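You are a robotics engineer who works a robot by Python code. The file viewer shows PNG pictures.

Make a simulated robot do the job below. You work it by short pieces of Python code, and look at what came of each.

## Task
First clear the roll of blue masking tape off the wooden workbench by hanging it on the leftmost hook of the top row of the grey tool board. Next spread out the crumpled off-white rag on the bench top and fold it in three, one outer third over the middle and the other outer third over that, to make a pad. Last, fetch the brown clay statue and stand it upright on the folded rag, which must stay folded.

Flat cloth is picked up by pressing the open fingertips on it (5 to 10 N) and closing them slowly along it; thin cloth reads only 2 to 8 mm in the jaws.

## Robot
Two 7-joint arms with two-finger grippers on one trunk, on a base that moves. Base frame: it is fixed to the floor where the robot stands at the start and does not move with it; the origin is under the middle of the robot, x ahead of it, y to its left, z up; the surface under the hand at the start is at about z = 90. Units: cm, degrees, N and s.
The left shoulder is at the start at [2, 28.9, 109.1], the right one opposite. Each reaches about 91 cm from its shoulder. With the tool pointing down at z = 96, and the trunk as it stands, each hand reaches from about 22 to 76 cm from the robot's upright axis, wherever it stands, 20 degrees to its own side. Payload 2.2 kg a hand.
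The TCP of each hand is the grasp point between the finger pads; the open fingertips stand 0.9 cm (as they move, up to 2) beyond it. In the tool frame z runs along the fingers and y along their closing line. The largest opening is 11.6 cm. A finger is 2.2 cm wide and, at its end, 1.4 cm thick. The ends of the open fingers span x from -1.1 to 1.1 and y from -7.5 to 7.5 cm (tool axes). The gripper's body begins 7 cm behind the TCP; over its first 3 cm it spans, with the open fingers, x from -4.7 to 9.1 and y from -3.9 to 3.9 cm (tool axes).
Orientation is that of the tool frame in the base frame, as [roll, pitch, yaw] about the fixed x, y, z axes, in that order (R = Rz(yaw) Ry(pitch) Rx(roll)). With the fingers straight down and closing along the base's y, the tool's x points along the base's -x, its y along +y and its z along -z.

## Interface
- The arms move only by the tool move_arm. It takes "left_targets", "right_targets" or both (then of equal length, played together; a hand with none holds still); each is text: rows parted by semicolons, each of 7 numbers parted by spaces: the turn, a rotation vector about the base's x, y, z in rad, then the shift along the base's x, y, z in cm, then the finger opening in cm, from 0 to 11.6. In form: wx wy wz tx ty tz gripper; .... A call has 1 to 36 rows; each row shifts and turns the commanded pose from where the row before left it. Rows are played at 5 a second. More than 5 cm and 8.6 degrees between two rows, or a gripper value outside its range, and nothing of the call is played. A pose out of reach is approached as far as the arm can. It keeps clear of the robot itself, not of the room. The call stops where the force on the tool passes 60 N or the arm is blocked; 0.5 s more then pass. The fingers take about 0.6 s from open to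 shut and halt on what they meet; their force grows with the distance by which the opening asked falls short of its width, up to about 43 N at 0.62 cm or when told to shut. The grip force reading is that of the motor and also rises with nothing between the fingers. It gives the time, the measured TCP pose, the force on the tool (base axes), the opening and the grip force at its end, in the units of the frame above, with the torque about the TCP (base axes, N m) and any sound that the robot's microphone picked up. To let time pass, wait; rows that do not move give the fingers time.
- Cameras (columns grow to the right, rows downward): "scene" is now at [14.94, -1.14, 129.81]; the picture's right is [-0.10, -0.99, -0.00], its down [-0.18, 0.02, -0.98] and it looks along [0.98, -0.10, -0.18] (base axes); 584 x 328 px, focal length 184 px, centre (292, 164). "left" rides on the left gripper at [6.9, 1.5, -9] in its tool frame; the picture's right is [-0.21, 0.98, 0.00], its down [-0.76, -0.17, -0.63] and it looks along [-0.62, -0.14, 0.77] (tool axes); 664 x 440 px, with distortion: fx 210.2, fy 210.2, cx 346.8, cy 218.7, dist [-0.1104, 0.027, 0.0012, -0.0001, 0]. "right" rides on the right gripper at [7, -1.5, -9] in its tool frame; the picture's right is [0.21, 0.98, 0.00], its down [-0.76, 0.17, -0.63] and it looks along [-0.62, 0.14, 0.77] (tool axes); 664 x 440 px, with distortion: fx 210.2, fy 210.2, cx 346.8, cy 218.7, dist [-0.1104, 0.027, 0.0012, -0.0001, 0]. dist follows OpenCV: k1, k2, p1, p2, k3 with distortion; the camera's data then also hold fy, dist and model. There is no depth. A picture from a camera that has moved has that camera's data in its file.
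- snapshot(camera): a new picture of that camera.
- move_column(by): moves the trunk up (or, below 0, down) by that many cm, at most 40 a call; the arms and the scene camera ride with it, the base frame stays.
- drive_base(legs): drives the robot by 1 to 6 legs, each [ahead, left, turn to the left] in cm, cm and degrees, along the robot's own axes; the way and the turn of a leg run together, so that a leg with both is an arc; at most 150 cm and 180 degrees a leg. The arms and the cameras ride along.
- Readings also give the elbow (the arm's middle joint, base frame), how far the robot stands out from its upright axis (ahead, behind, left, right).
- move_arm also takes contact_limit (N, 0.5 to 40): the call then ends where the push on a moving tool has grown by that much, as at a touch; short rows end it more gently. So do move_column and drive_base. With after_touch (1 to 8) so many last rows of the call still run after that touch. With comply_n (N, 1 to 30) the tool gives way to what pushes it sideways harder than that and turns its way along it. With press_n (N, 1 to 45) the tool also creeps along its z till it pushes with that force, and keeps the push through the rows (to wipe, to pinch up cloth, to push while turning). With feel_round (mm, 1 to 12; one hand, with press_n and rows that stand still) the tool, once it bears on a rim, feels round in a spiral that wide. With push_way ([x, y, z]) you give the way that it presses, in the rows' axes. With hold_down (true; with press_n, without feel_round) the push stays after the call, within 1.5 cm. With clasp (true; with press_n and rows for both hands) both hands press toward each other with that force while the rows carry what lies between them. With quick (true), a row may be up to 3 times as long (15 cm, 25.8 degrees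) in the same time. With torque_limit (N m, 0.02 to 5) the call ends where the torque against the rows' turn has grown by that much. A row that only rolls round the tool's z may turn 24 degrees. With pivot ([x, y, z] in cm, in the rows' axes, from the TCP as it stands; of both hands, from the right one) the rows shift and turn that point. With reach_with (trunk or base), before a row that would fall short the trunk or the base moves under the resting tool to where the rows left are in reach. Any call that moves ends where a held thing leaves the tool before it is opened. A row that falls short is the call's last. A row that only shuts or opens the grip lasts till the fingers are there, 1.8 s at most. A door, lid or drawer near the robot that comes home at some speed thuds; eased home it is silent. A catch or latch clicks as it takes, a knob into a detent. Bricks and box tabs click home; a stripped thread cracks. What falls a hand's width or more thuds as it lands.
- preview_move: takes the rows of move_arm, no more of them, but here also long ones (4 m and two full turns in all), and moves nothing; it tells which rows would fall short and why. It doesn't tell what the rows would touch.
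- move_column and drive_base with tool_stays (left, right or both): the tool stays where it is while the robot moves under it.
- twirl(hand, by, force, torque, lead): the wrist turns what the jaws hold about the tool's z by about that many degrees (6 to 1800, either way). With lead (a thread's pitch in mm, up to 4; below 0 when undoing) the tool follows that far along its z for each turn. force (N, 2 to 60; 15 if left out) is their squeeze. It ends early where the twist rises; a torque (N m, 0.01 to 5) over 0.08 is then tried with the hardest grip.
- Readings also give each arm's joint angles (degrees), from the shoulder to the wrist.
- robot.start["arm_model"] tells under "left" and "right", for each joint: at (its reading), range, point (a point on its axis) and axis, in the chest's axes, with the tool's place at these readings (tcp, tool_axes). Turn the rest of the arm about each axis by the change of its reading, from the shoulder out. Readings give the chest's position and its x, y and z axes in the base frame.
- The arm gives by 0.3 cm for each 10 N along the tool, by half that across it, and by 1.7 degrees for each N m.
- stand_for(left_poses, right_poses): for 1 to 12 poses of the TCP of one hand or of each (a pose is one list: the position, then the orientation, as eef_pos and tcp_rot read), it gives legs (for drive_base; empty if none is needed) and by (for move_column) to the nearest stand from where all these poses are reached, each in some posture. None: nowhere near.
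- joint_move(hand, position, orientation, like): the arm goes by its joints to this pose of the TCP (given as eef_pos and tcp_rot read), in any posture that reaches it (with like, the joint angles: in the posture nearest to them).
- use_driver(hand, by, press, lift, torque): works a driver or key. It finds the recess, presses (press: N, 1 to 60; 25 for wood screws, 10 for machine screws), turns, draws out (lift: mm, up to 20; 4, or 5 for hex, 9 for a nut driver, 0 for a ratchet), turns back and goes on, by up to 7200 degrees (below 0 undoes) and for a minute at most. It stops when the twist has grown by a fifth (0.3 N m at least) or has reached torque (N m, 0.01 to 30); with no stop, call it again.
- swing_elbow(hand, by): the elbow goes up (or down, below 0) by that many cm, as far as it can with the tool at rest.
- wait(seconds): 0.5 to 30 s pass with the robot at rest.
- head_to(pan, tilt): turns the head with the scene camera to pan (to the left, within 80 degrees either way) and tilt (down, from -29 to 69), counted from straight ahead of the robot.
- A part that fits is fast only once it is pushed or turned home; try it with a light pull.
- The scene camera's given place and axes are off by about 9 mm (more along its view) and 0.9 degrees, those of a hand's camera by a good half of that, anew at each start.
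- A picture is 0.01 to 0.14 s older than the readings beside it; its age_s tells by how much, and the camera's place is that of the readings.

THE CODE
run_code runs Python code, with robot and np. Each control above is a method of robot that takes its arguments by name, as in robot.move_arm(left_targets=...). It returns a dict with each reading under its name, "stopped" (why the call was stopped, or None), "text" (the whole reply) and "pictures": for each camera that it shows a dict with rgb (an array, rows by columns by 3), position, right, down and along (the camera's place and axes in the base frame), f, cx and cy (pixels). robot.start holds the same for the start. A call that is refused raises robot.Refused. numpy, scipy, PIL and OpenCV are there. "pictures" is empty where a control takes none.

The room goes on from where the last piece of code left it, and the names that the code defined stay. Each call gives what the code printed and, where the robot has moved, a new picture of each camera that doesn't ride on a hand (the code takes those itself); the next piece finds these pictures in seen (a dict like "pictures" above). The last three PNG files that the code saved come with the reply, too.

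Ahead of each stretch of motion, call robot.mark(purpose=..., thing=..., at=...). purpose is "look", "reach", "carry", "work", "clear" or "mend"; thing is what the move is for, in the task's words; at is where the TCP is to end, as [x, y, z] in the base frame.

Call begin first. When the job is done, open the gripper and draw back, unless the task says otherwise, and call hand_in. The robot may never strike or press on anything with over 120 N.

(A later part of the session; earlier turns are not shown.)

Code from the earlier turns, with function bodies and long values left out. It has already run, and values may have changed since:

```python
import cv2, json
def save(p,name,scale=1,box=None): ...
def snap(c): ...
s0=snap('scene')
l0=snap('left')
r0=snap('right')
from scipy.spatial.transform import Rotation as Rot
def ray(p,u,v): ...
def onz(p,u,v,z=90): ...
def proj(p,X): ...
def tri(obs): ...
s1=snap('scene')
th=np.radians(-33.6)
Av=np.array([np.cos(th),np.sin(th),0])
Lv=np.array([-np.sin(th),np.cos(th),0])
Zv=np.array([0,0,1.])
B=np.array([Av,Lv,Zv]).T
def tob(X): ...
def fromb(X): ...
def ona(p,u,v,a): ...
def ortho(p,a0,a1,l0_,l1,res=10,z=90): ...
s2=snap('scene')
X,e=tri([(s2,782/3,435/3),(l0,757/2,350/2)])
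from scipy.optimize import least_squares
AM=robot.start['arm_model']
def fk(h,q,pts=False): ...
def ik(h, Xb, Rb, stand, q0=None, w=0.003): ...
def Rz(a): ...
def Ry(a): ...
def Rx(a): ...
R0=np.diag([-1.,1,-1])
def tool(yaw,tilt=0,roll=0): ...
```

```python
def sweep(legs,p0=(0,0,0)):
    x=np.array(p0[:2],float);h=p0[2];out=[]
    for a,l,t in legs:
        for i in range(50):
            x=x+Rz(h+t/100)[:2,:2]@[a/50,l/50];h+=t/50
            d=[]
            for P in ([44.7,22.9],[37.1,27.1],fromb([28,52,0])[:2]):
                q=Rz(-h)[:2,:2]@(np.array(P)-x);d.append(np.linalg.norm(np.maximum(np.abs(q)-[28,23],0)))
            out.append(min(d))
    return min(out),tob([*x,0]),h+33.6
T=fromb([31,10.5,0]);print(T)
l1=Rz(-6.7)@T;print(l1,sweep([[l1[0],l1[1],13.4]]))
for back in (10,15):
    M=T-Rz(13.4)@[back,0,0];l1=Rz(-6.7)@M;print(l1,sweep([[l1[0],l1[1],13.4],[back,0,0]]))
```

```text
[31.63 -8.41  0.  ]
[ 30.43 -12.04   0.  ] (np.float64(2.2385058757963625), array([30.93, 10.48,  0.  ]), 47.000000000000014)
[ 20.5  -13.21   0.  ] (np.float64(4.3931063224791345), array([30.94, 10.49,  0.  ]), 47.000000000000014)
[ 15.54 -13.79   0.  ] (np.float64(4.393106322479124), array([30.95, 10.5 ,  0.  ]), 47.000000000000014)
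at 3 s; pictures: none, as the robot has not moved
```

```python
def Rof(r,h): return Rot.from_euler('xyz',r[h+'_tcp_rot'],degrees=True).as_matrix()
S={}
def rep(r):
    S.update({k:v for k,v in r.items() if k!='pictures'})
    print('t',r['time_s'],'stopped:',r['stopped'])
    for h in ('left','right'):
        R=B.T@Rof(r,h)
        print(h,'b',tob(r[h+'_eef_pos']),'z',R[:,2],'y',R[:,1],'F',tob(r[h+'_ft_force']),'w',r[h+'_grip_width'],'gf',r[h+'_grip_force'],'q',r[h+'_joint angles'],'el',tob(r[h+'_elbow']))
    x=r['robot x, y, heading'];print('robot',tob([x[0],x[1],0])[:2],round(x[2]+33.6,1),'chest',tob(r['chest position']),r['trunk travel left (down, up)'])
    known=set(robot.start.keys())
    for ln in r['text'].split('\n'):
        if ln.split(':')[0] not in known: print('  >',ln[:300])
robot.mark(purpose='reach',thing='roll of blue masking tape',at=list(fromb([88,34,100])))
r=robot.drive_base(legs=[[20.5,-13.2,13.4],[10,0,0]]);rep(r)
s3=snap('scene');l3=snap('left');r3=snap('right')
save(s3,'s.png',3);save(l3,'l.png',2);save(r3,'r.png',2)
```

```text
t 6.0 stopped: None
left b [ 58.6   65.81 100.01] z [-0.  0. -1.] y [-0.73  0.68  0.  ] F [-0.   -0.36  0.4 ] w 11.41 gf 0.1 q [138.4, -6.6, 10.0, 76.0, -2.0, -61.8, 12.8] el [ 32.71  47.84 134.28]
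right b [88.37 33.66 99.87] z [-0.  0. -1.] y [-0.73  0.68  0.  ] F [-0.56 -0.97 -0.3 ] w 11.44 gf 0.0 q [144.5, 0.3, 4.6, 88.2, -3.5, -56.2, 5.5] el [ 69.66  10.17 136.99]
robot [31.56 10.68] 46.9 chest [ 31.5   11.   109.06] [-23.5, 25.5]
at 6 s; pictures: scene, s.png, l.png, r.png
```

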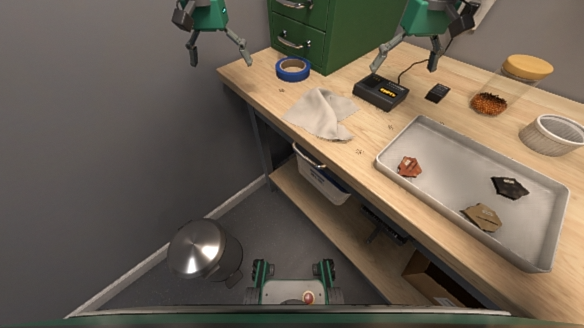

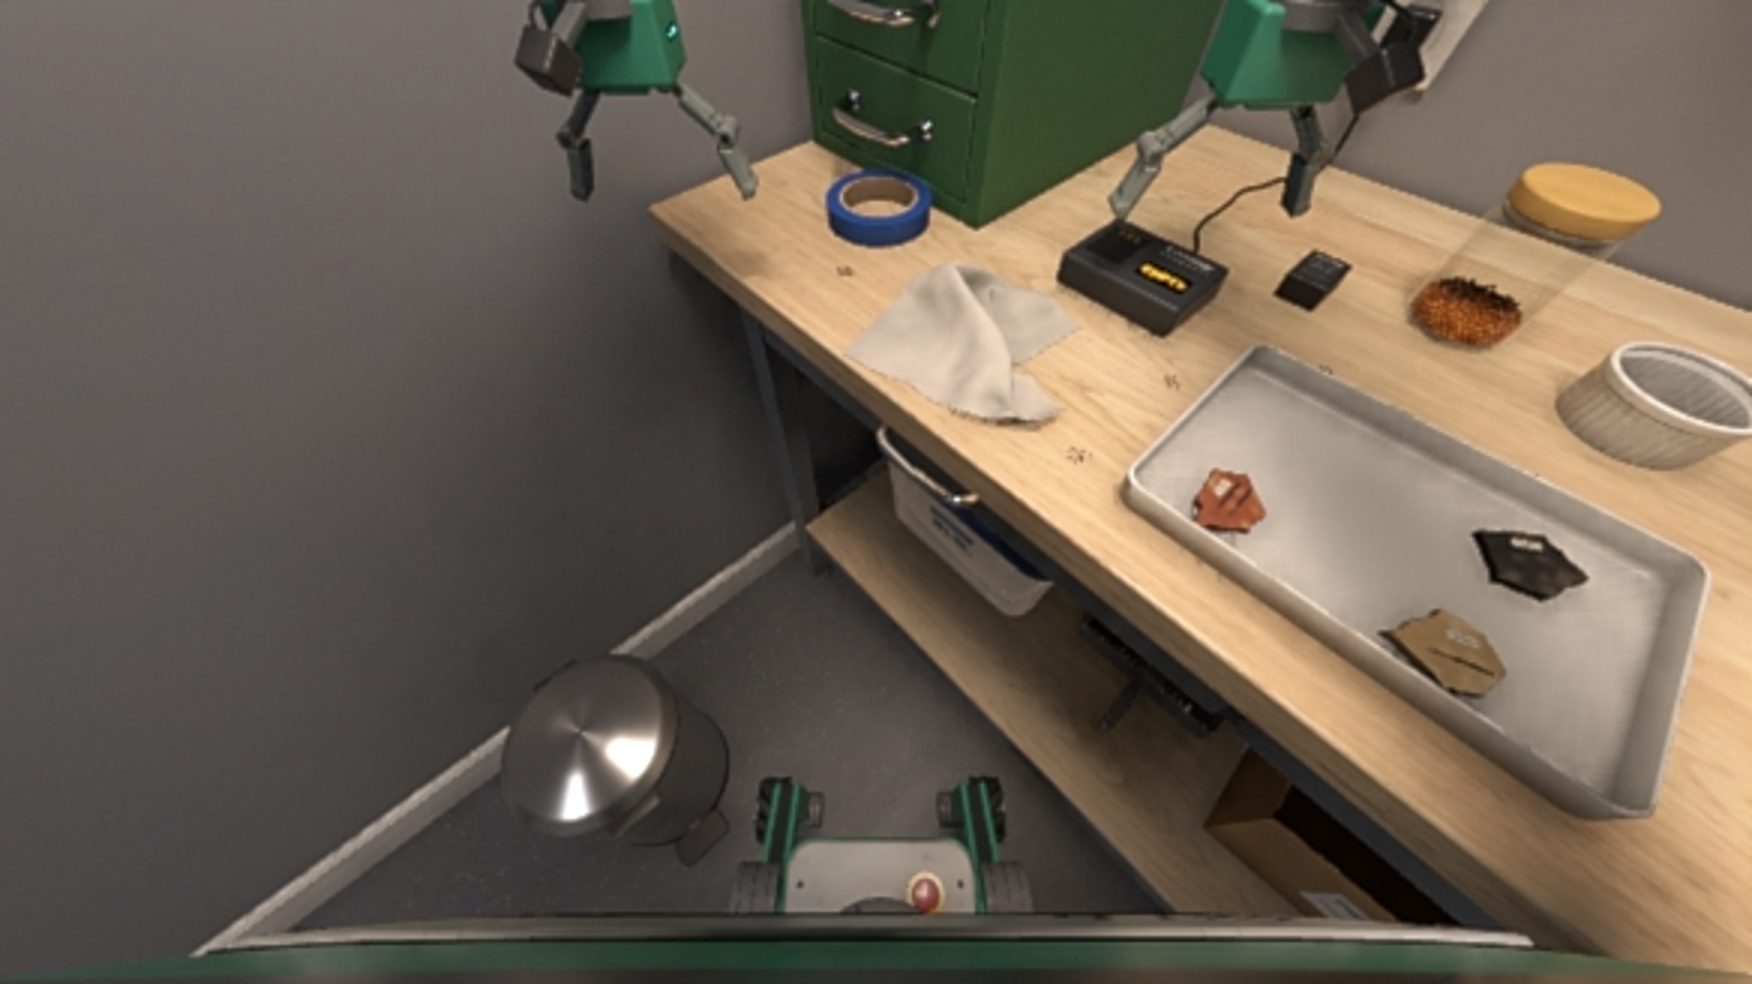

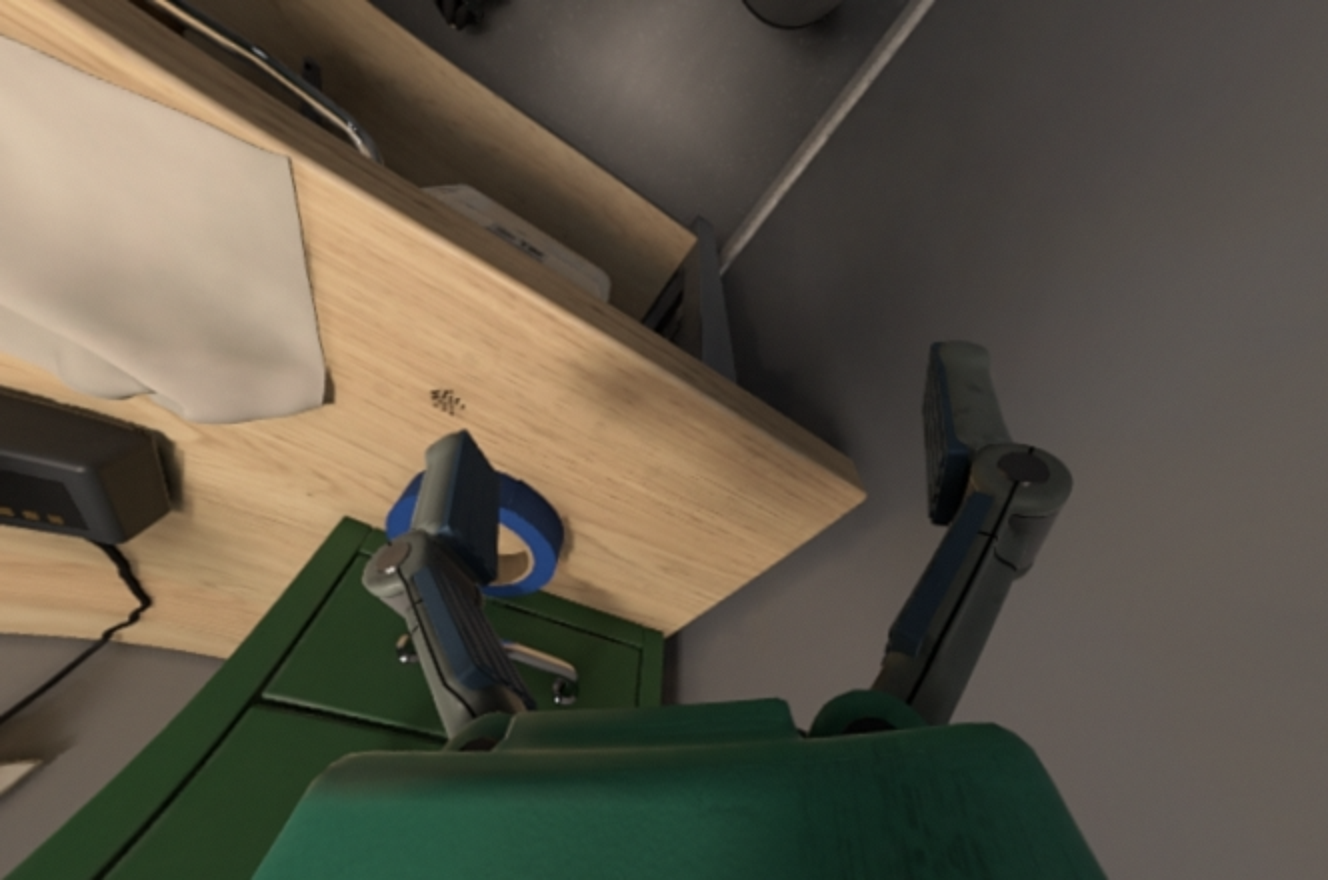

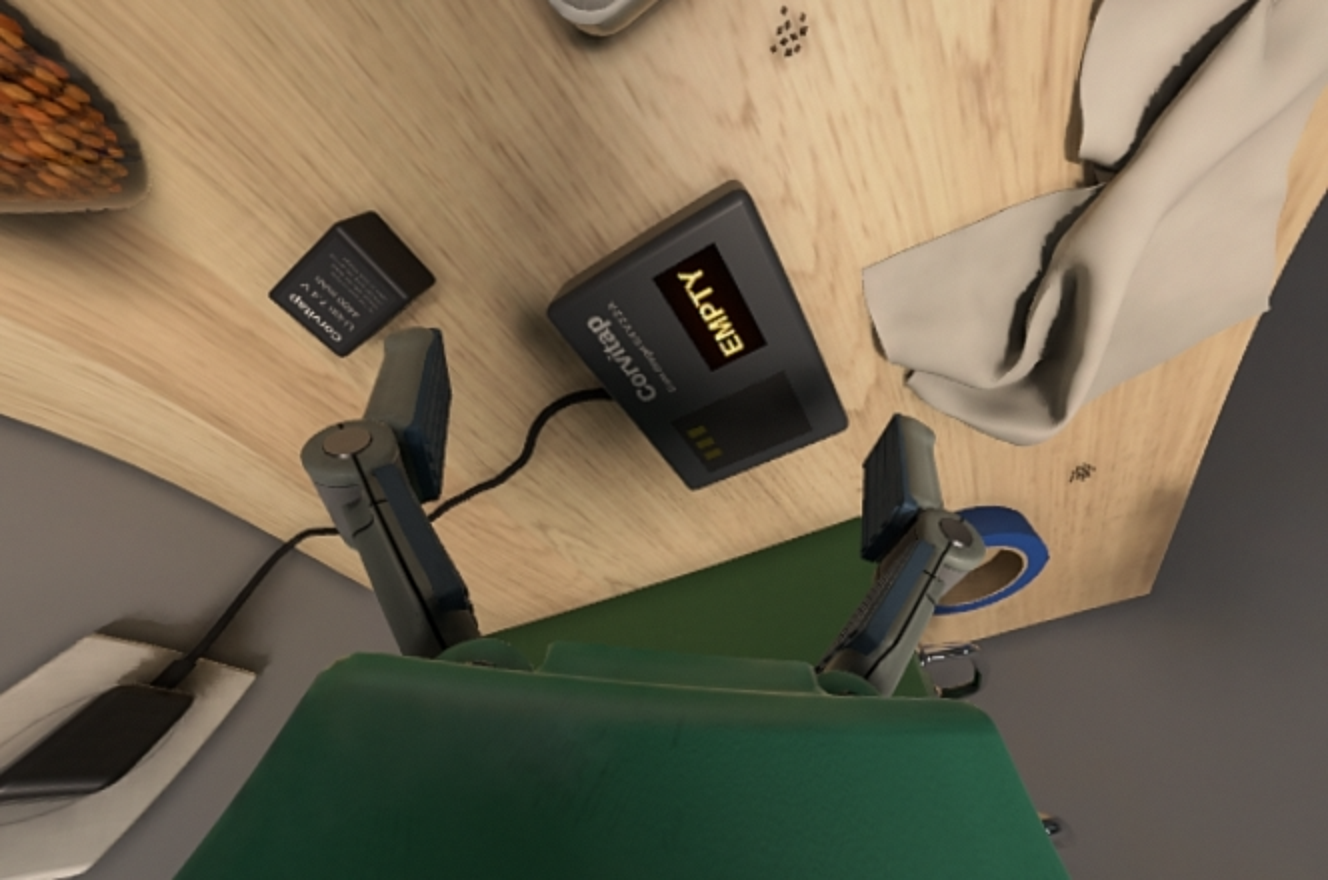

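```python
for nm,obs in dict(speck=[(s3,845/3,271/3),(l3,447/2,402/2),(r3,1082/2,472/2)],speck2=[(s3,1171/3,381/3),(r3,789/2,33/2)],c1=[(s3,845/3,356/3),(l3,291/2,157/2),(r3,1269/2,310/2)],c3=[(s3,1081/3,327/3),(r3,863/2,269/2)],bc=[(s3,649/3,209/3),(l3,866/2,496/2),(r3,1151/2,594/2)],cab=[(s3,977/3,228/3),(l3,346/2,516/2)],h1=[(s3,925/3,130/3),(l3,406/2,653/2)],h2=[(s3,838/3,112/3),(l3,570/2,670/2),(r3,978/2,682/2)]).items():
    X,e=tri(obs);print(nm,tob(X),e,[tob(onz(*o))[:2] for o in obs])
ims=[ortho(p,66,92,48,74,res=22,z=93.6) for p in (s3,l3,r3)]
ims2=[ortho(p,66,92,48,74,res=22,z=90) for p in (s3,l3,r3)]
save(np.vstack([np.hstack(ims),np.hstack(ims2)]),'a.png')
ims=[ortho(p,58,88,26,58,res=19,z=90.3) for p in (s3,l3,r3)]
save(np.hstack(ims),'b.png')
```

```text
speck [70.86 57.51 90.06] [0.27, 0.38, 0.17] [array([70.56, 57.48]), array([71.46, 57.49]), array([70.84, 57.33])]
speck2 [80.35 27.33 89.89] [0.3, 0.3] [array([80.16, 27.6 ]), array([80.43, 27.04])]
c1 [62.71 48.52 89.96] [0.23, 0.12, 0.17] [array([62.48, 48.21]), array([62.82, 48.56]), array([62.57, 48.72])]
c3 [80.76 36.68 89.71] [0.14, 0.14] [array([80.46, 36.68]), array([80.83, 36.4 ])]
bc [63.   82.72 89.59] [0.47, 0.51, 0.16] [array([62.34, 80.93]), array([63.2 , 82.95]), array([63.27, 81.6 ])]
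cab [85.67 53.51 90.4 ] [0.19, 0.19] [array([85.91, 53.73]), array([86.78, 53.28])]
h1 [85.19 61.44 97.86] [0.5, 0.5] [array([98.62, 73.78]), array([110.54,  61.52])]
h2 [82.49 71.7  97.04] [0.25, 0.52, 0.28] [array([93.91, 85.69]), array([102.08,  78.45]), array([81.27, 95.78])]
at 6 s; pictures: a.png, b.png
```

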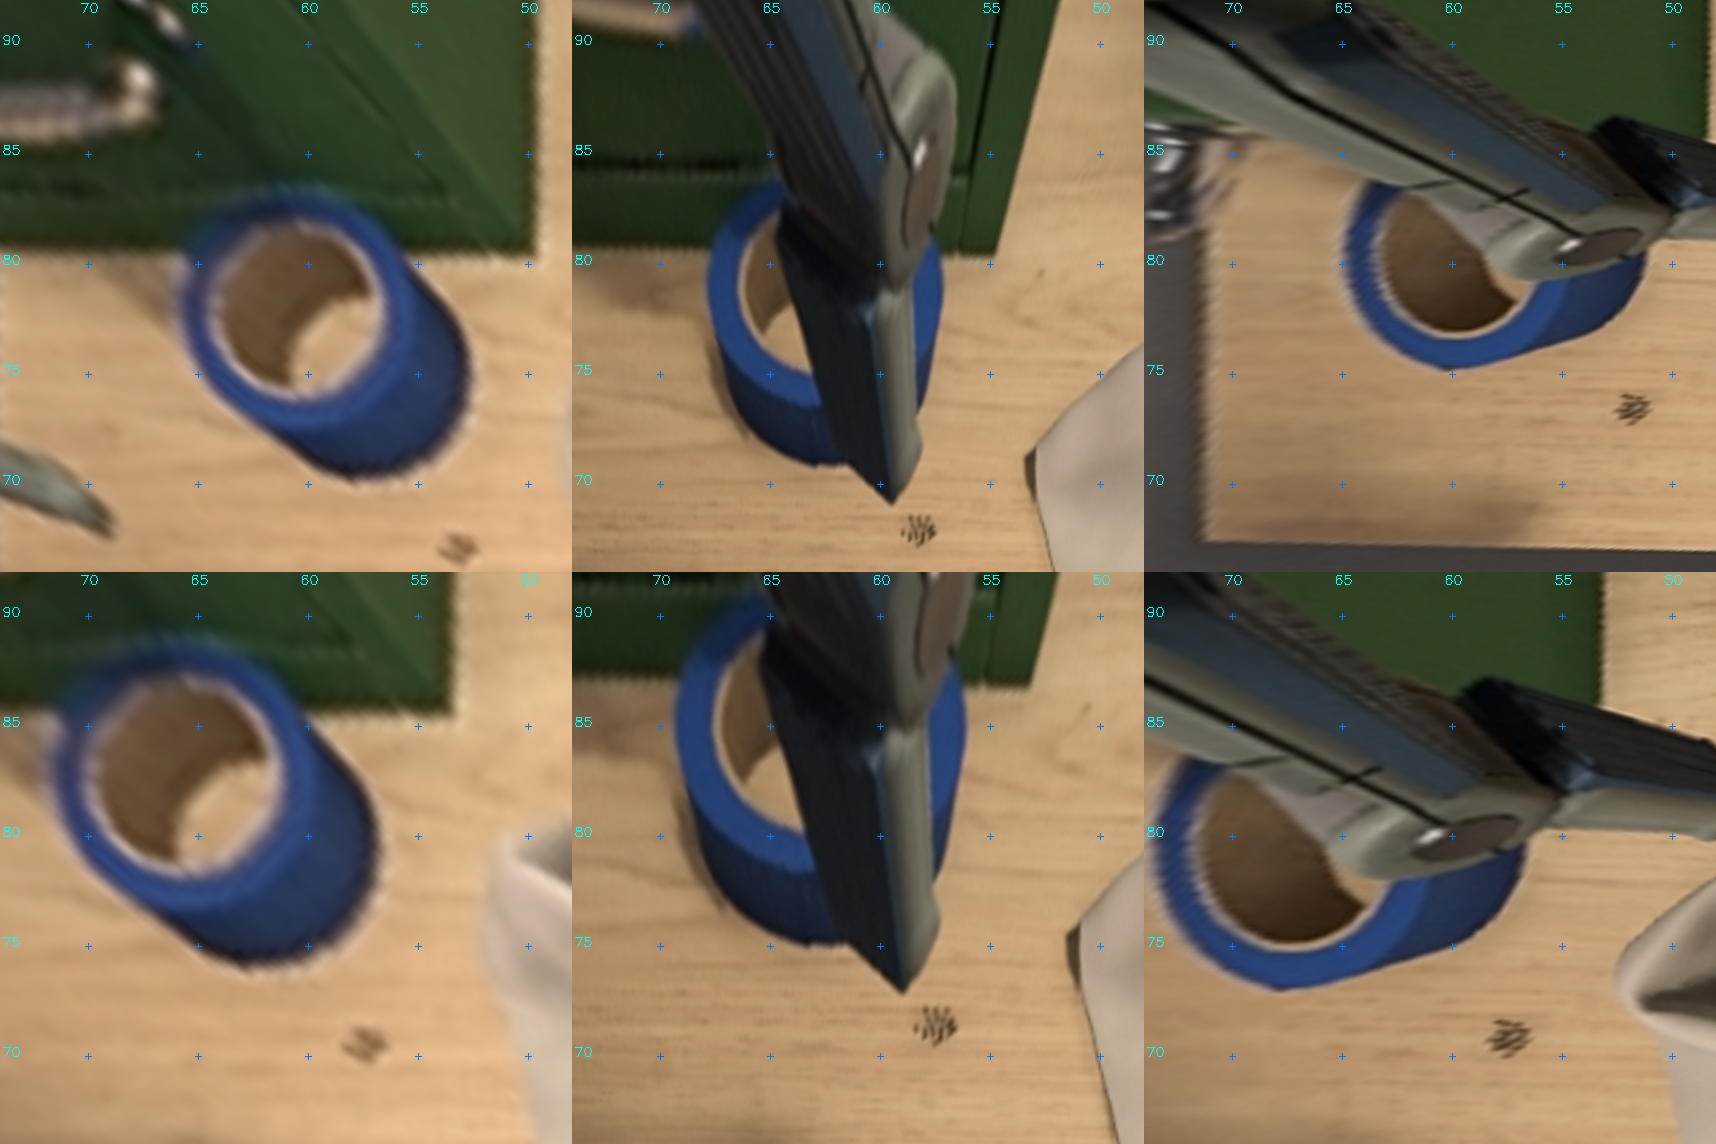

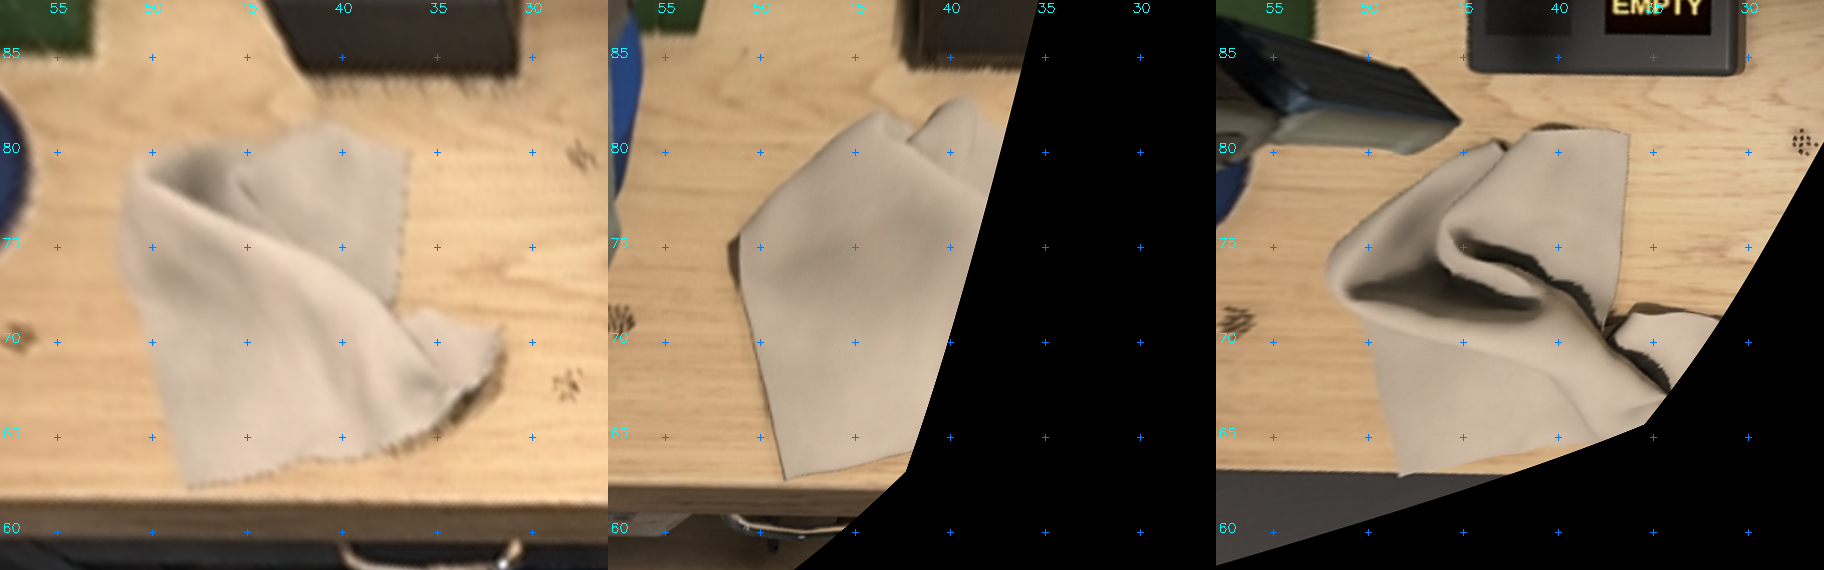

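```python
from scipy.spatial.transform import Slerp
from scipy.interpolate import PchipInterpolator
def cur(h): return tob(S[h+'_eef_pos']),B.T@Rof(S,h)
G={'left':11.5,'right':11.5}
def plan(h,wps,step=3.5,rstep=7,n=None,ease=True,start=None):
    # wps: list of (P,R or None,grip or None), bench frame -> list of (P,R,g)
    P0,R0_=cur(h) if start is None else start
    Ps=[P0];Rs=[R0_];Gs=[G[h]]
    for P,R,g in wps:
        Ps.append(np.array(P,float) if P is not None else Ps[-1]);Rs.append(R if R is not None else Rs[-1]);Gs.append(g if g is not None else Gs[-1])
    t=[0]
    for i in range(1,len(Ps)):
        t.append(t[-1]+max(np.linalg.norm(Ps[i]-Ps[i-1])/step,np.degrees(Rot.from_matrix(Rs[i]@Rs[i-1].T).magnitude())/rstep,1e-3))
    if n is None: n=max(1,int(np.ceil(t[-1]))+(1 if ease else 0))
    w=np.ones(n)
    if ease and n>3: w[0]=w[-1]=.5
    u=np.r_[0,np.cumsum(w)/w.sum()]*t[-1];u[-1]=t[-1]
    PP=PchipInterpolator(t,np.array(Ps))(u);RR=Slerp(t,Rot.from_matrix(Rs))(u).as_matrix();GG=np.interp(u,t,Gs)
    return list(zip(PP,RR,GG))
def rows(pl):
    o=[]
    for (p0,r0_,_),(p1,r1_,g) in zip(pl[:-1],pl[1:]):
        o.append(' '.join('%.5f'%x for x in np.r_[B@Rot.from_matrix(r1_@r0_.T).as_rotvec(),B@(p1-p0),g]))
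    return '; '.join(o)
def go(left=None,right=None,step=3.5,rstep=7,n=None,prev=False,hold=0,ease=True,**kw):
    W={h:w for h,w in (('left',left),('right',right)) if w}
    if n is None: n=max(len(plan(h,w,step,rstep,ease=ease))-1 for h,w in W.items())
    pl={h:plan(h,w,step,rstep,n,ease) for h,w in W.items()}
    return play(pl,prev,hold,**kw)
def play(pl,prev=False,hold=0,**kw):
    a={h+'_targets':rows(p+[p[-1]]*hold) for h,p in pl.items()}
    if prev:
        r=robot.preview_move(**a);print(r['text']);return r
    r=robot.move_arm(**a,**kw)
    for h in pl: G[h]=pl[h][-1][2]
    rep(r);return r
def pics(cams='slr'):
    o=[]
    for c,nm,sc in (('s','scene',3),('l','left',2),('r','right',2)):
        p=snap(nm);o.append(p)
        if c in cams: save(p,c+'.png',sc)
    return o
Rg=tool(90,22);Pg=np.array([75.0,61.3,92.9]);Ppre=Pg-6*Rg[:,2]
go(right=[([77,50,101.5],tool(80,16),5.5),(Ppre,Rg,5),(Pg,Rg,5)],prev=True)
```

```text
every row is in reach
at 6 s; pictures: scene
```

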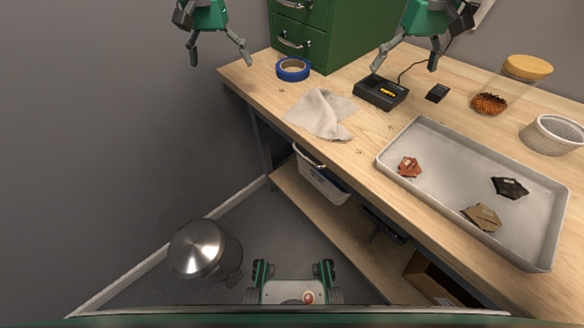

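```python
robot.mark(purpose='reach',thing='roll of blue masking tape',at=list(fromb(Pg)))
go(right=[([77,50,101.5],tool(80,16),5.5),(Ppre,Rg,5)])
s4,l4,r4=pics()
save(np.hstack([ortho(p,66,92,48,74,res=22,z=93.0) for p in (s4,l4,r4)]),'a.png')
```

```text
t 9.0 stopped: None
left b [58.72 66.01 99.8 ] z [-0. -0. -1.] y [-0.73  0.68 -0.  ] F [-0.11 -0.19 -0.4 ] w 11.41 gf 0.1 q [138.3, -6.6, 10.0, 75.9, -2.0, -61.8, 12.8] el [ 32.71  47.84 134.28]
right b [74.83 59.06 98.56] z [ 0.    0.37 -0.93] y [-1.  0. -0.] F [-0.94 -0.75  0.3 ] w 4.86 gf 0.0 q [129.0, -11.5, 25.8, 64.2, -8.2, -44.2, -15.3] el [ 67.07  19.77 129.48]
robot [31.52 10.65] 46.9 chest [ 31.47  11.14 109.07] [-23.5, 25.5]
  > right joints allow a turn about the tool's z of: [60.0, -180.0]
at 9 s; pictures: scene, l.png, r.png, a.png
```

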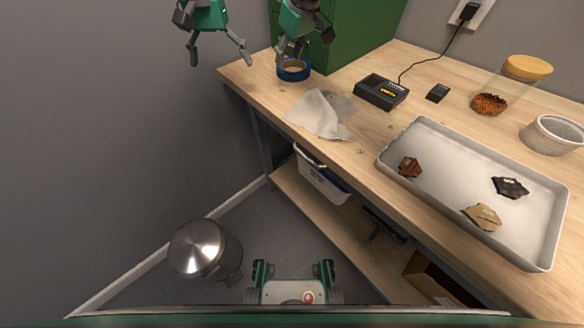

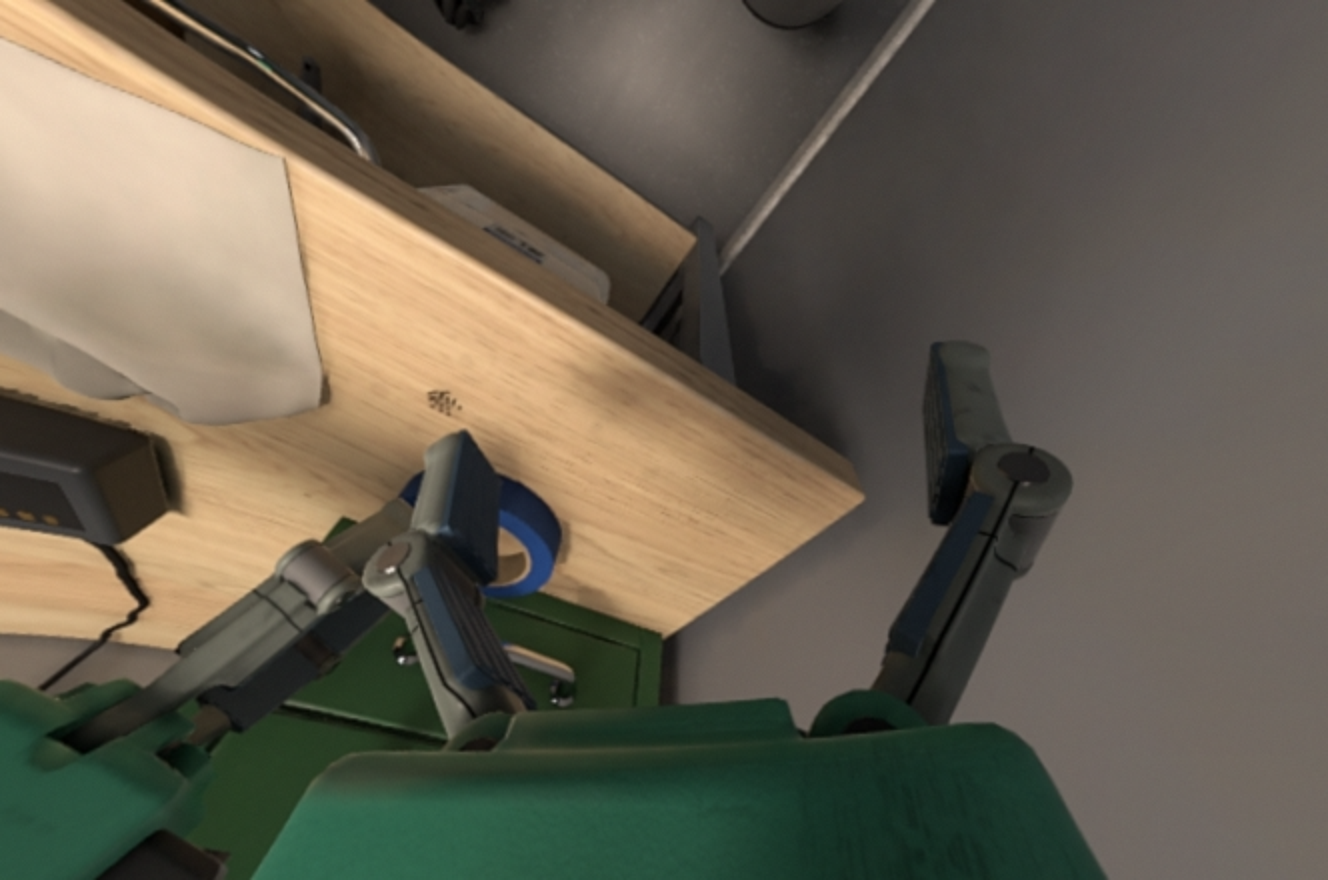

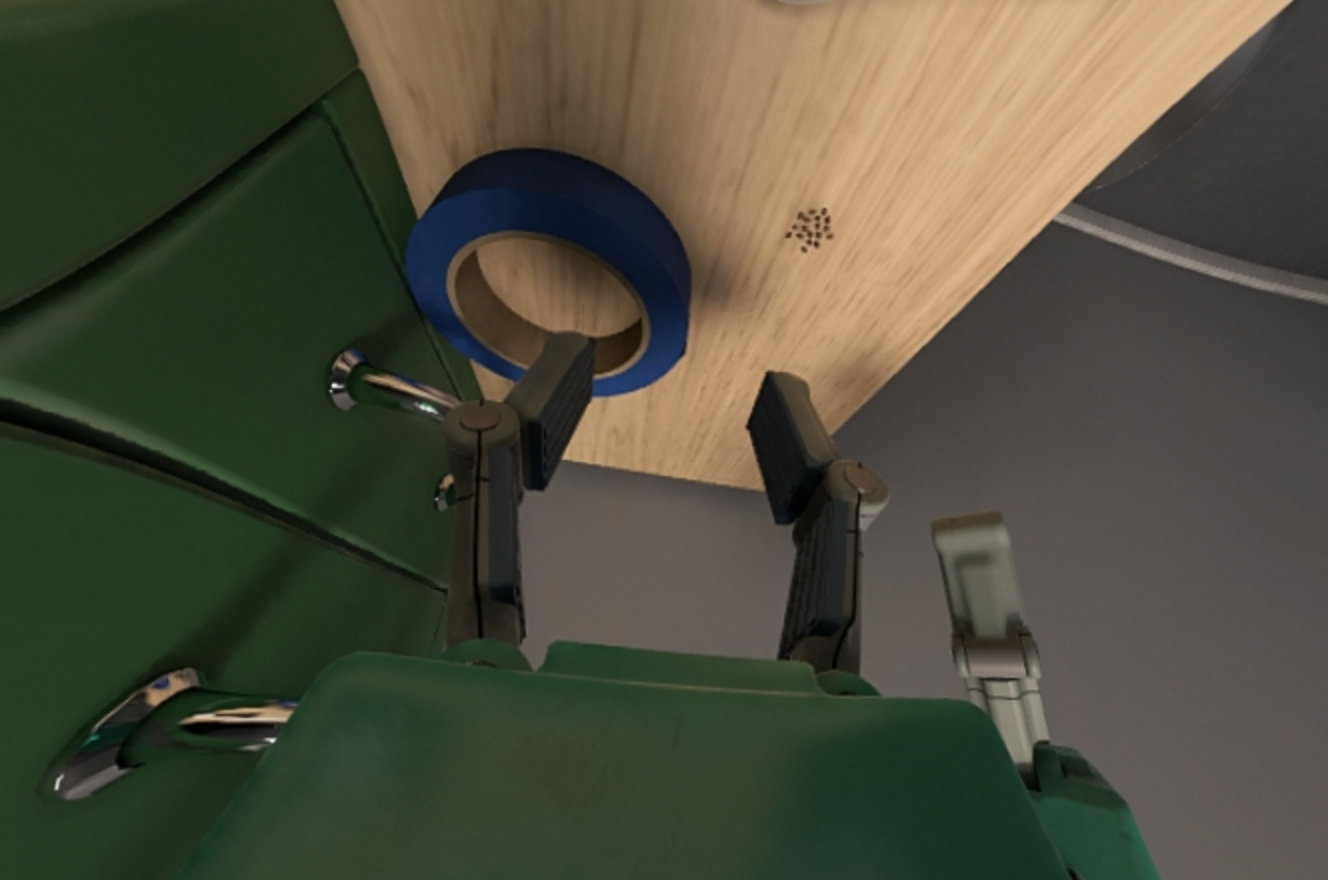

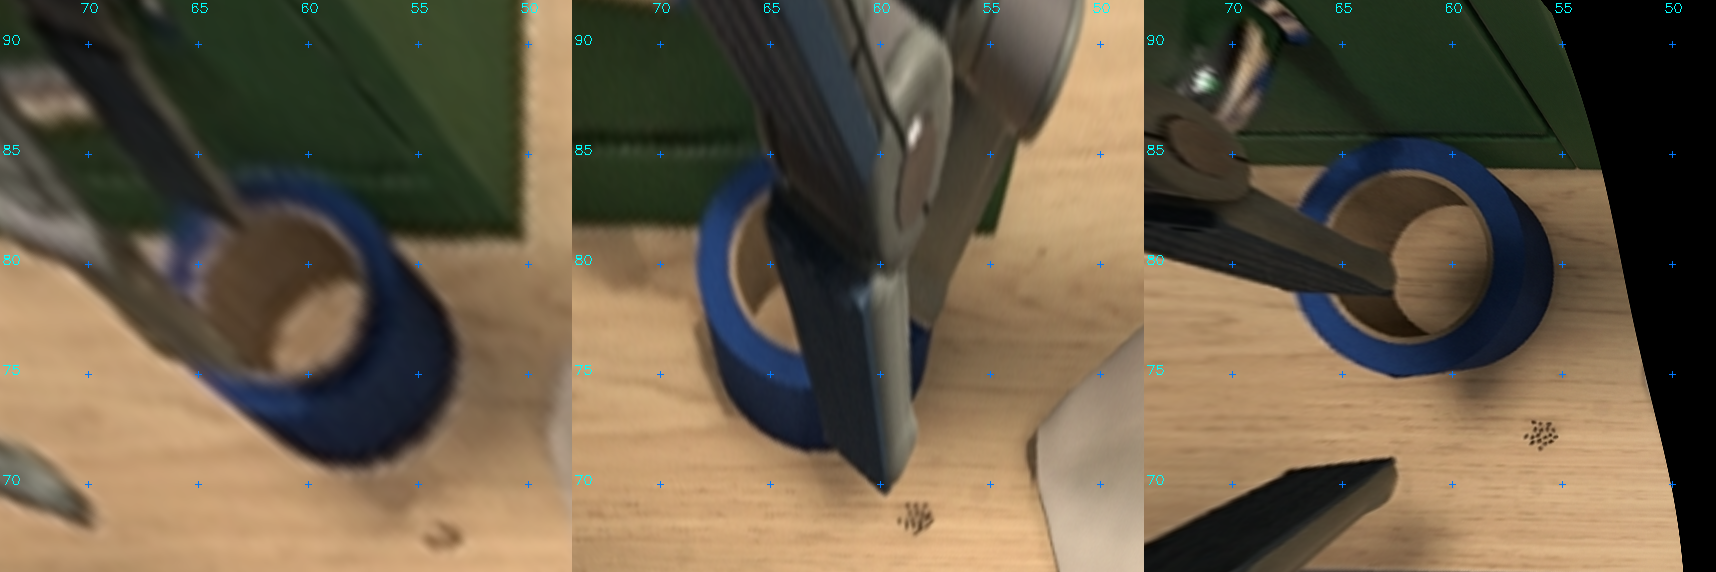

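```python
Pg=np.array([75.05,61.55,92.9])
go(right=[(Pg,Rg,5)],step=2.5)
def grip(h,g,n=1,**kw):
    hs=[h] if isinstance(h,str) else h
    a={k+'_targets':'; '.join('0 0 0 0 0 0 %.3f'%x for x in np.linspace(G[k],g,n+1)[1:]) for k in hs}
    r=robot.move_arm(**a,**kw)
    for k in hs: G[k]=g
    rep(r);return r
grip('right',0,3)
s5,l5,r5=pics('r')
```

```text
t 10.3 stopped: None
left b [58.71 65.99 99.8 ] z [-0. -0. -1.] y [-0.73  0.68 -0.  ] F [0.97 0.16 0.5 ] w 11.41 gf 0.0 q [138.4, -6.7, 10.0, 76.0, -2.0, -61.8, 12.8] el [ 32.71  47.84 134.28]
right b [75.01 61.73 92.82] z [ 0.    0.37 -0.93] y [-1.  0. -0.] F [-1.33  0.2   0.4 ] w 4.86 gf 0.1 q [120.5, -14.5, 24.0, 56.7, -8.9, -42.9, -15.4] el [ 67.52  22.6  124.67]
robot [31.52 10.65] 46.9 chest [ 31.46  11.16 109.07] [-23.5, 25.5]
  > right joints allow a turn about the tool's z of: [60.0, -180.0]
t 12.1 stopped: None
left b [58.72 66.01 99.79] z [-0. -0. -1.] y [-0.73  0.68 -0.  ] F [-0.17 -0.11 -0.2 ] w 11.41 gf 0.0 q [138.3, -6.6, 10.0, 76.0, -2.0, -61.8, 12.8] el [ 32.71  47.84 134.28]
right b [75.05 61.73 92.87] z [-0.    0.37 -0.93] y [-1. -0.  0.] F [-0.08 -0.78  0.2 ] w 1.53 gf 42.5 q [120.4, -14.3, 24.2, 56.7, -8.8, -43.0, -15.6] el [ 67.49  22.74 124.44]
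robot [31.52 10.65] 46.9 chest [ 31.48  11.17 109.07] [-23.5, 25.5]
  > left_mean force: [-0.32, -0.05, -0.05]
  > right_mean force: [0.06, -0.01, 0.16]
  > right joints allow a turn about the tool's z of: [60.0, -180.0]
at 12 s; pictures: scene, r.png
```

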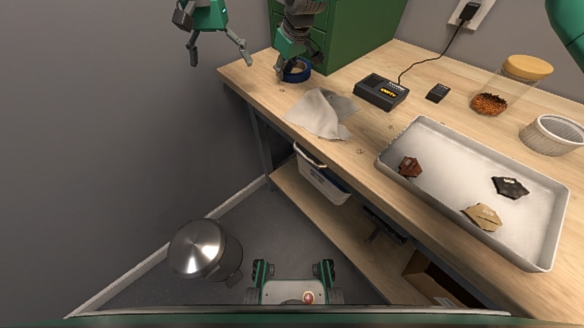

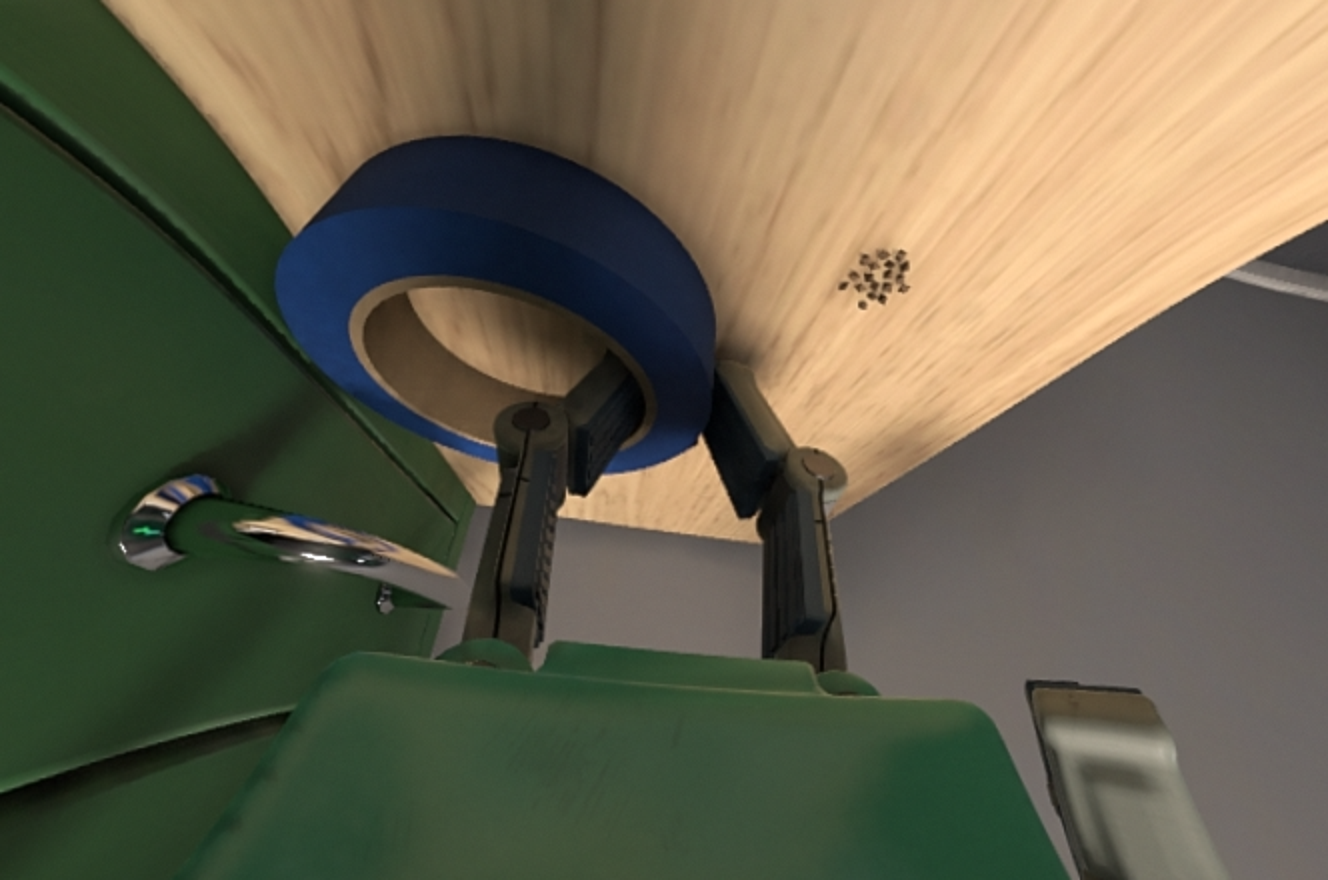

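```python
P,R=cur('right')
ringc=R.T@(np.array([79.65,62.0,91.5])-P);ringax=R.T@[0,0,-1];print(ringc,ringax)
robot.mark(purpose='look',thing='leftmost hook of the top row',at=S['right_eef_pos'])
r=robot.head_to(pan=-52,tilt=0)
s6=snap('scene');save(s6,'s.png',3)
uv=proj(s6,fromb([123,22.7,171]));print(uv)
u,v=uv.astype(int);save(s6,'a.png',14,(u-30,v-30,u+30,v+30));print(u-30,v-30)
save(ortho(r5,66,92,48,74,res=22,z=93.0),'b.png')
```

```text
[ 0.26 -4.61  1.35] [ 0.37 -0.    0.93]
[253.74  69.37]
223 39
at 14 s; pictures: scene, s.png, a.png, b.png
```

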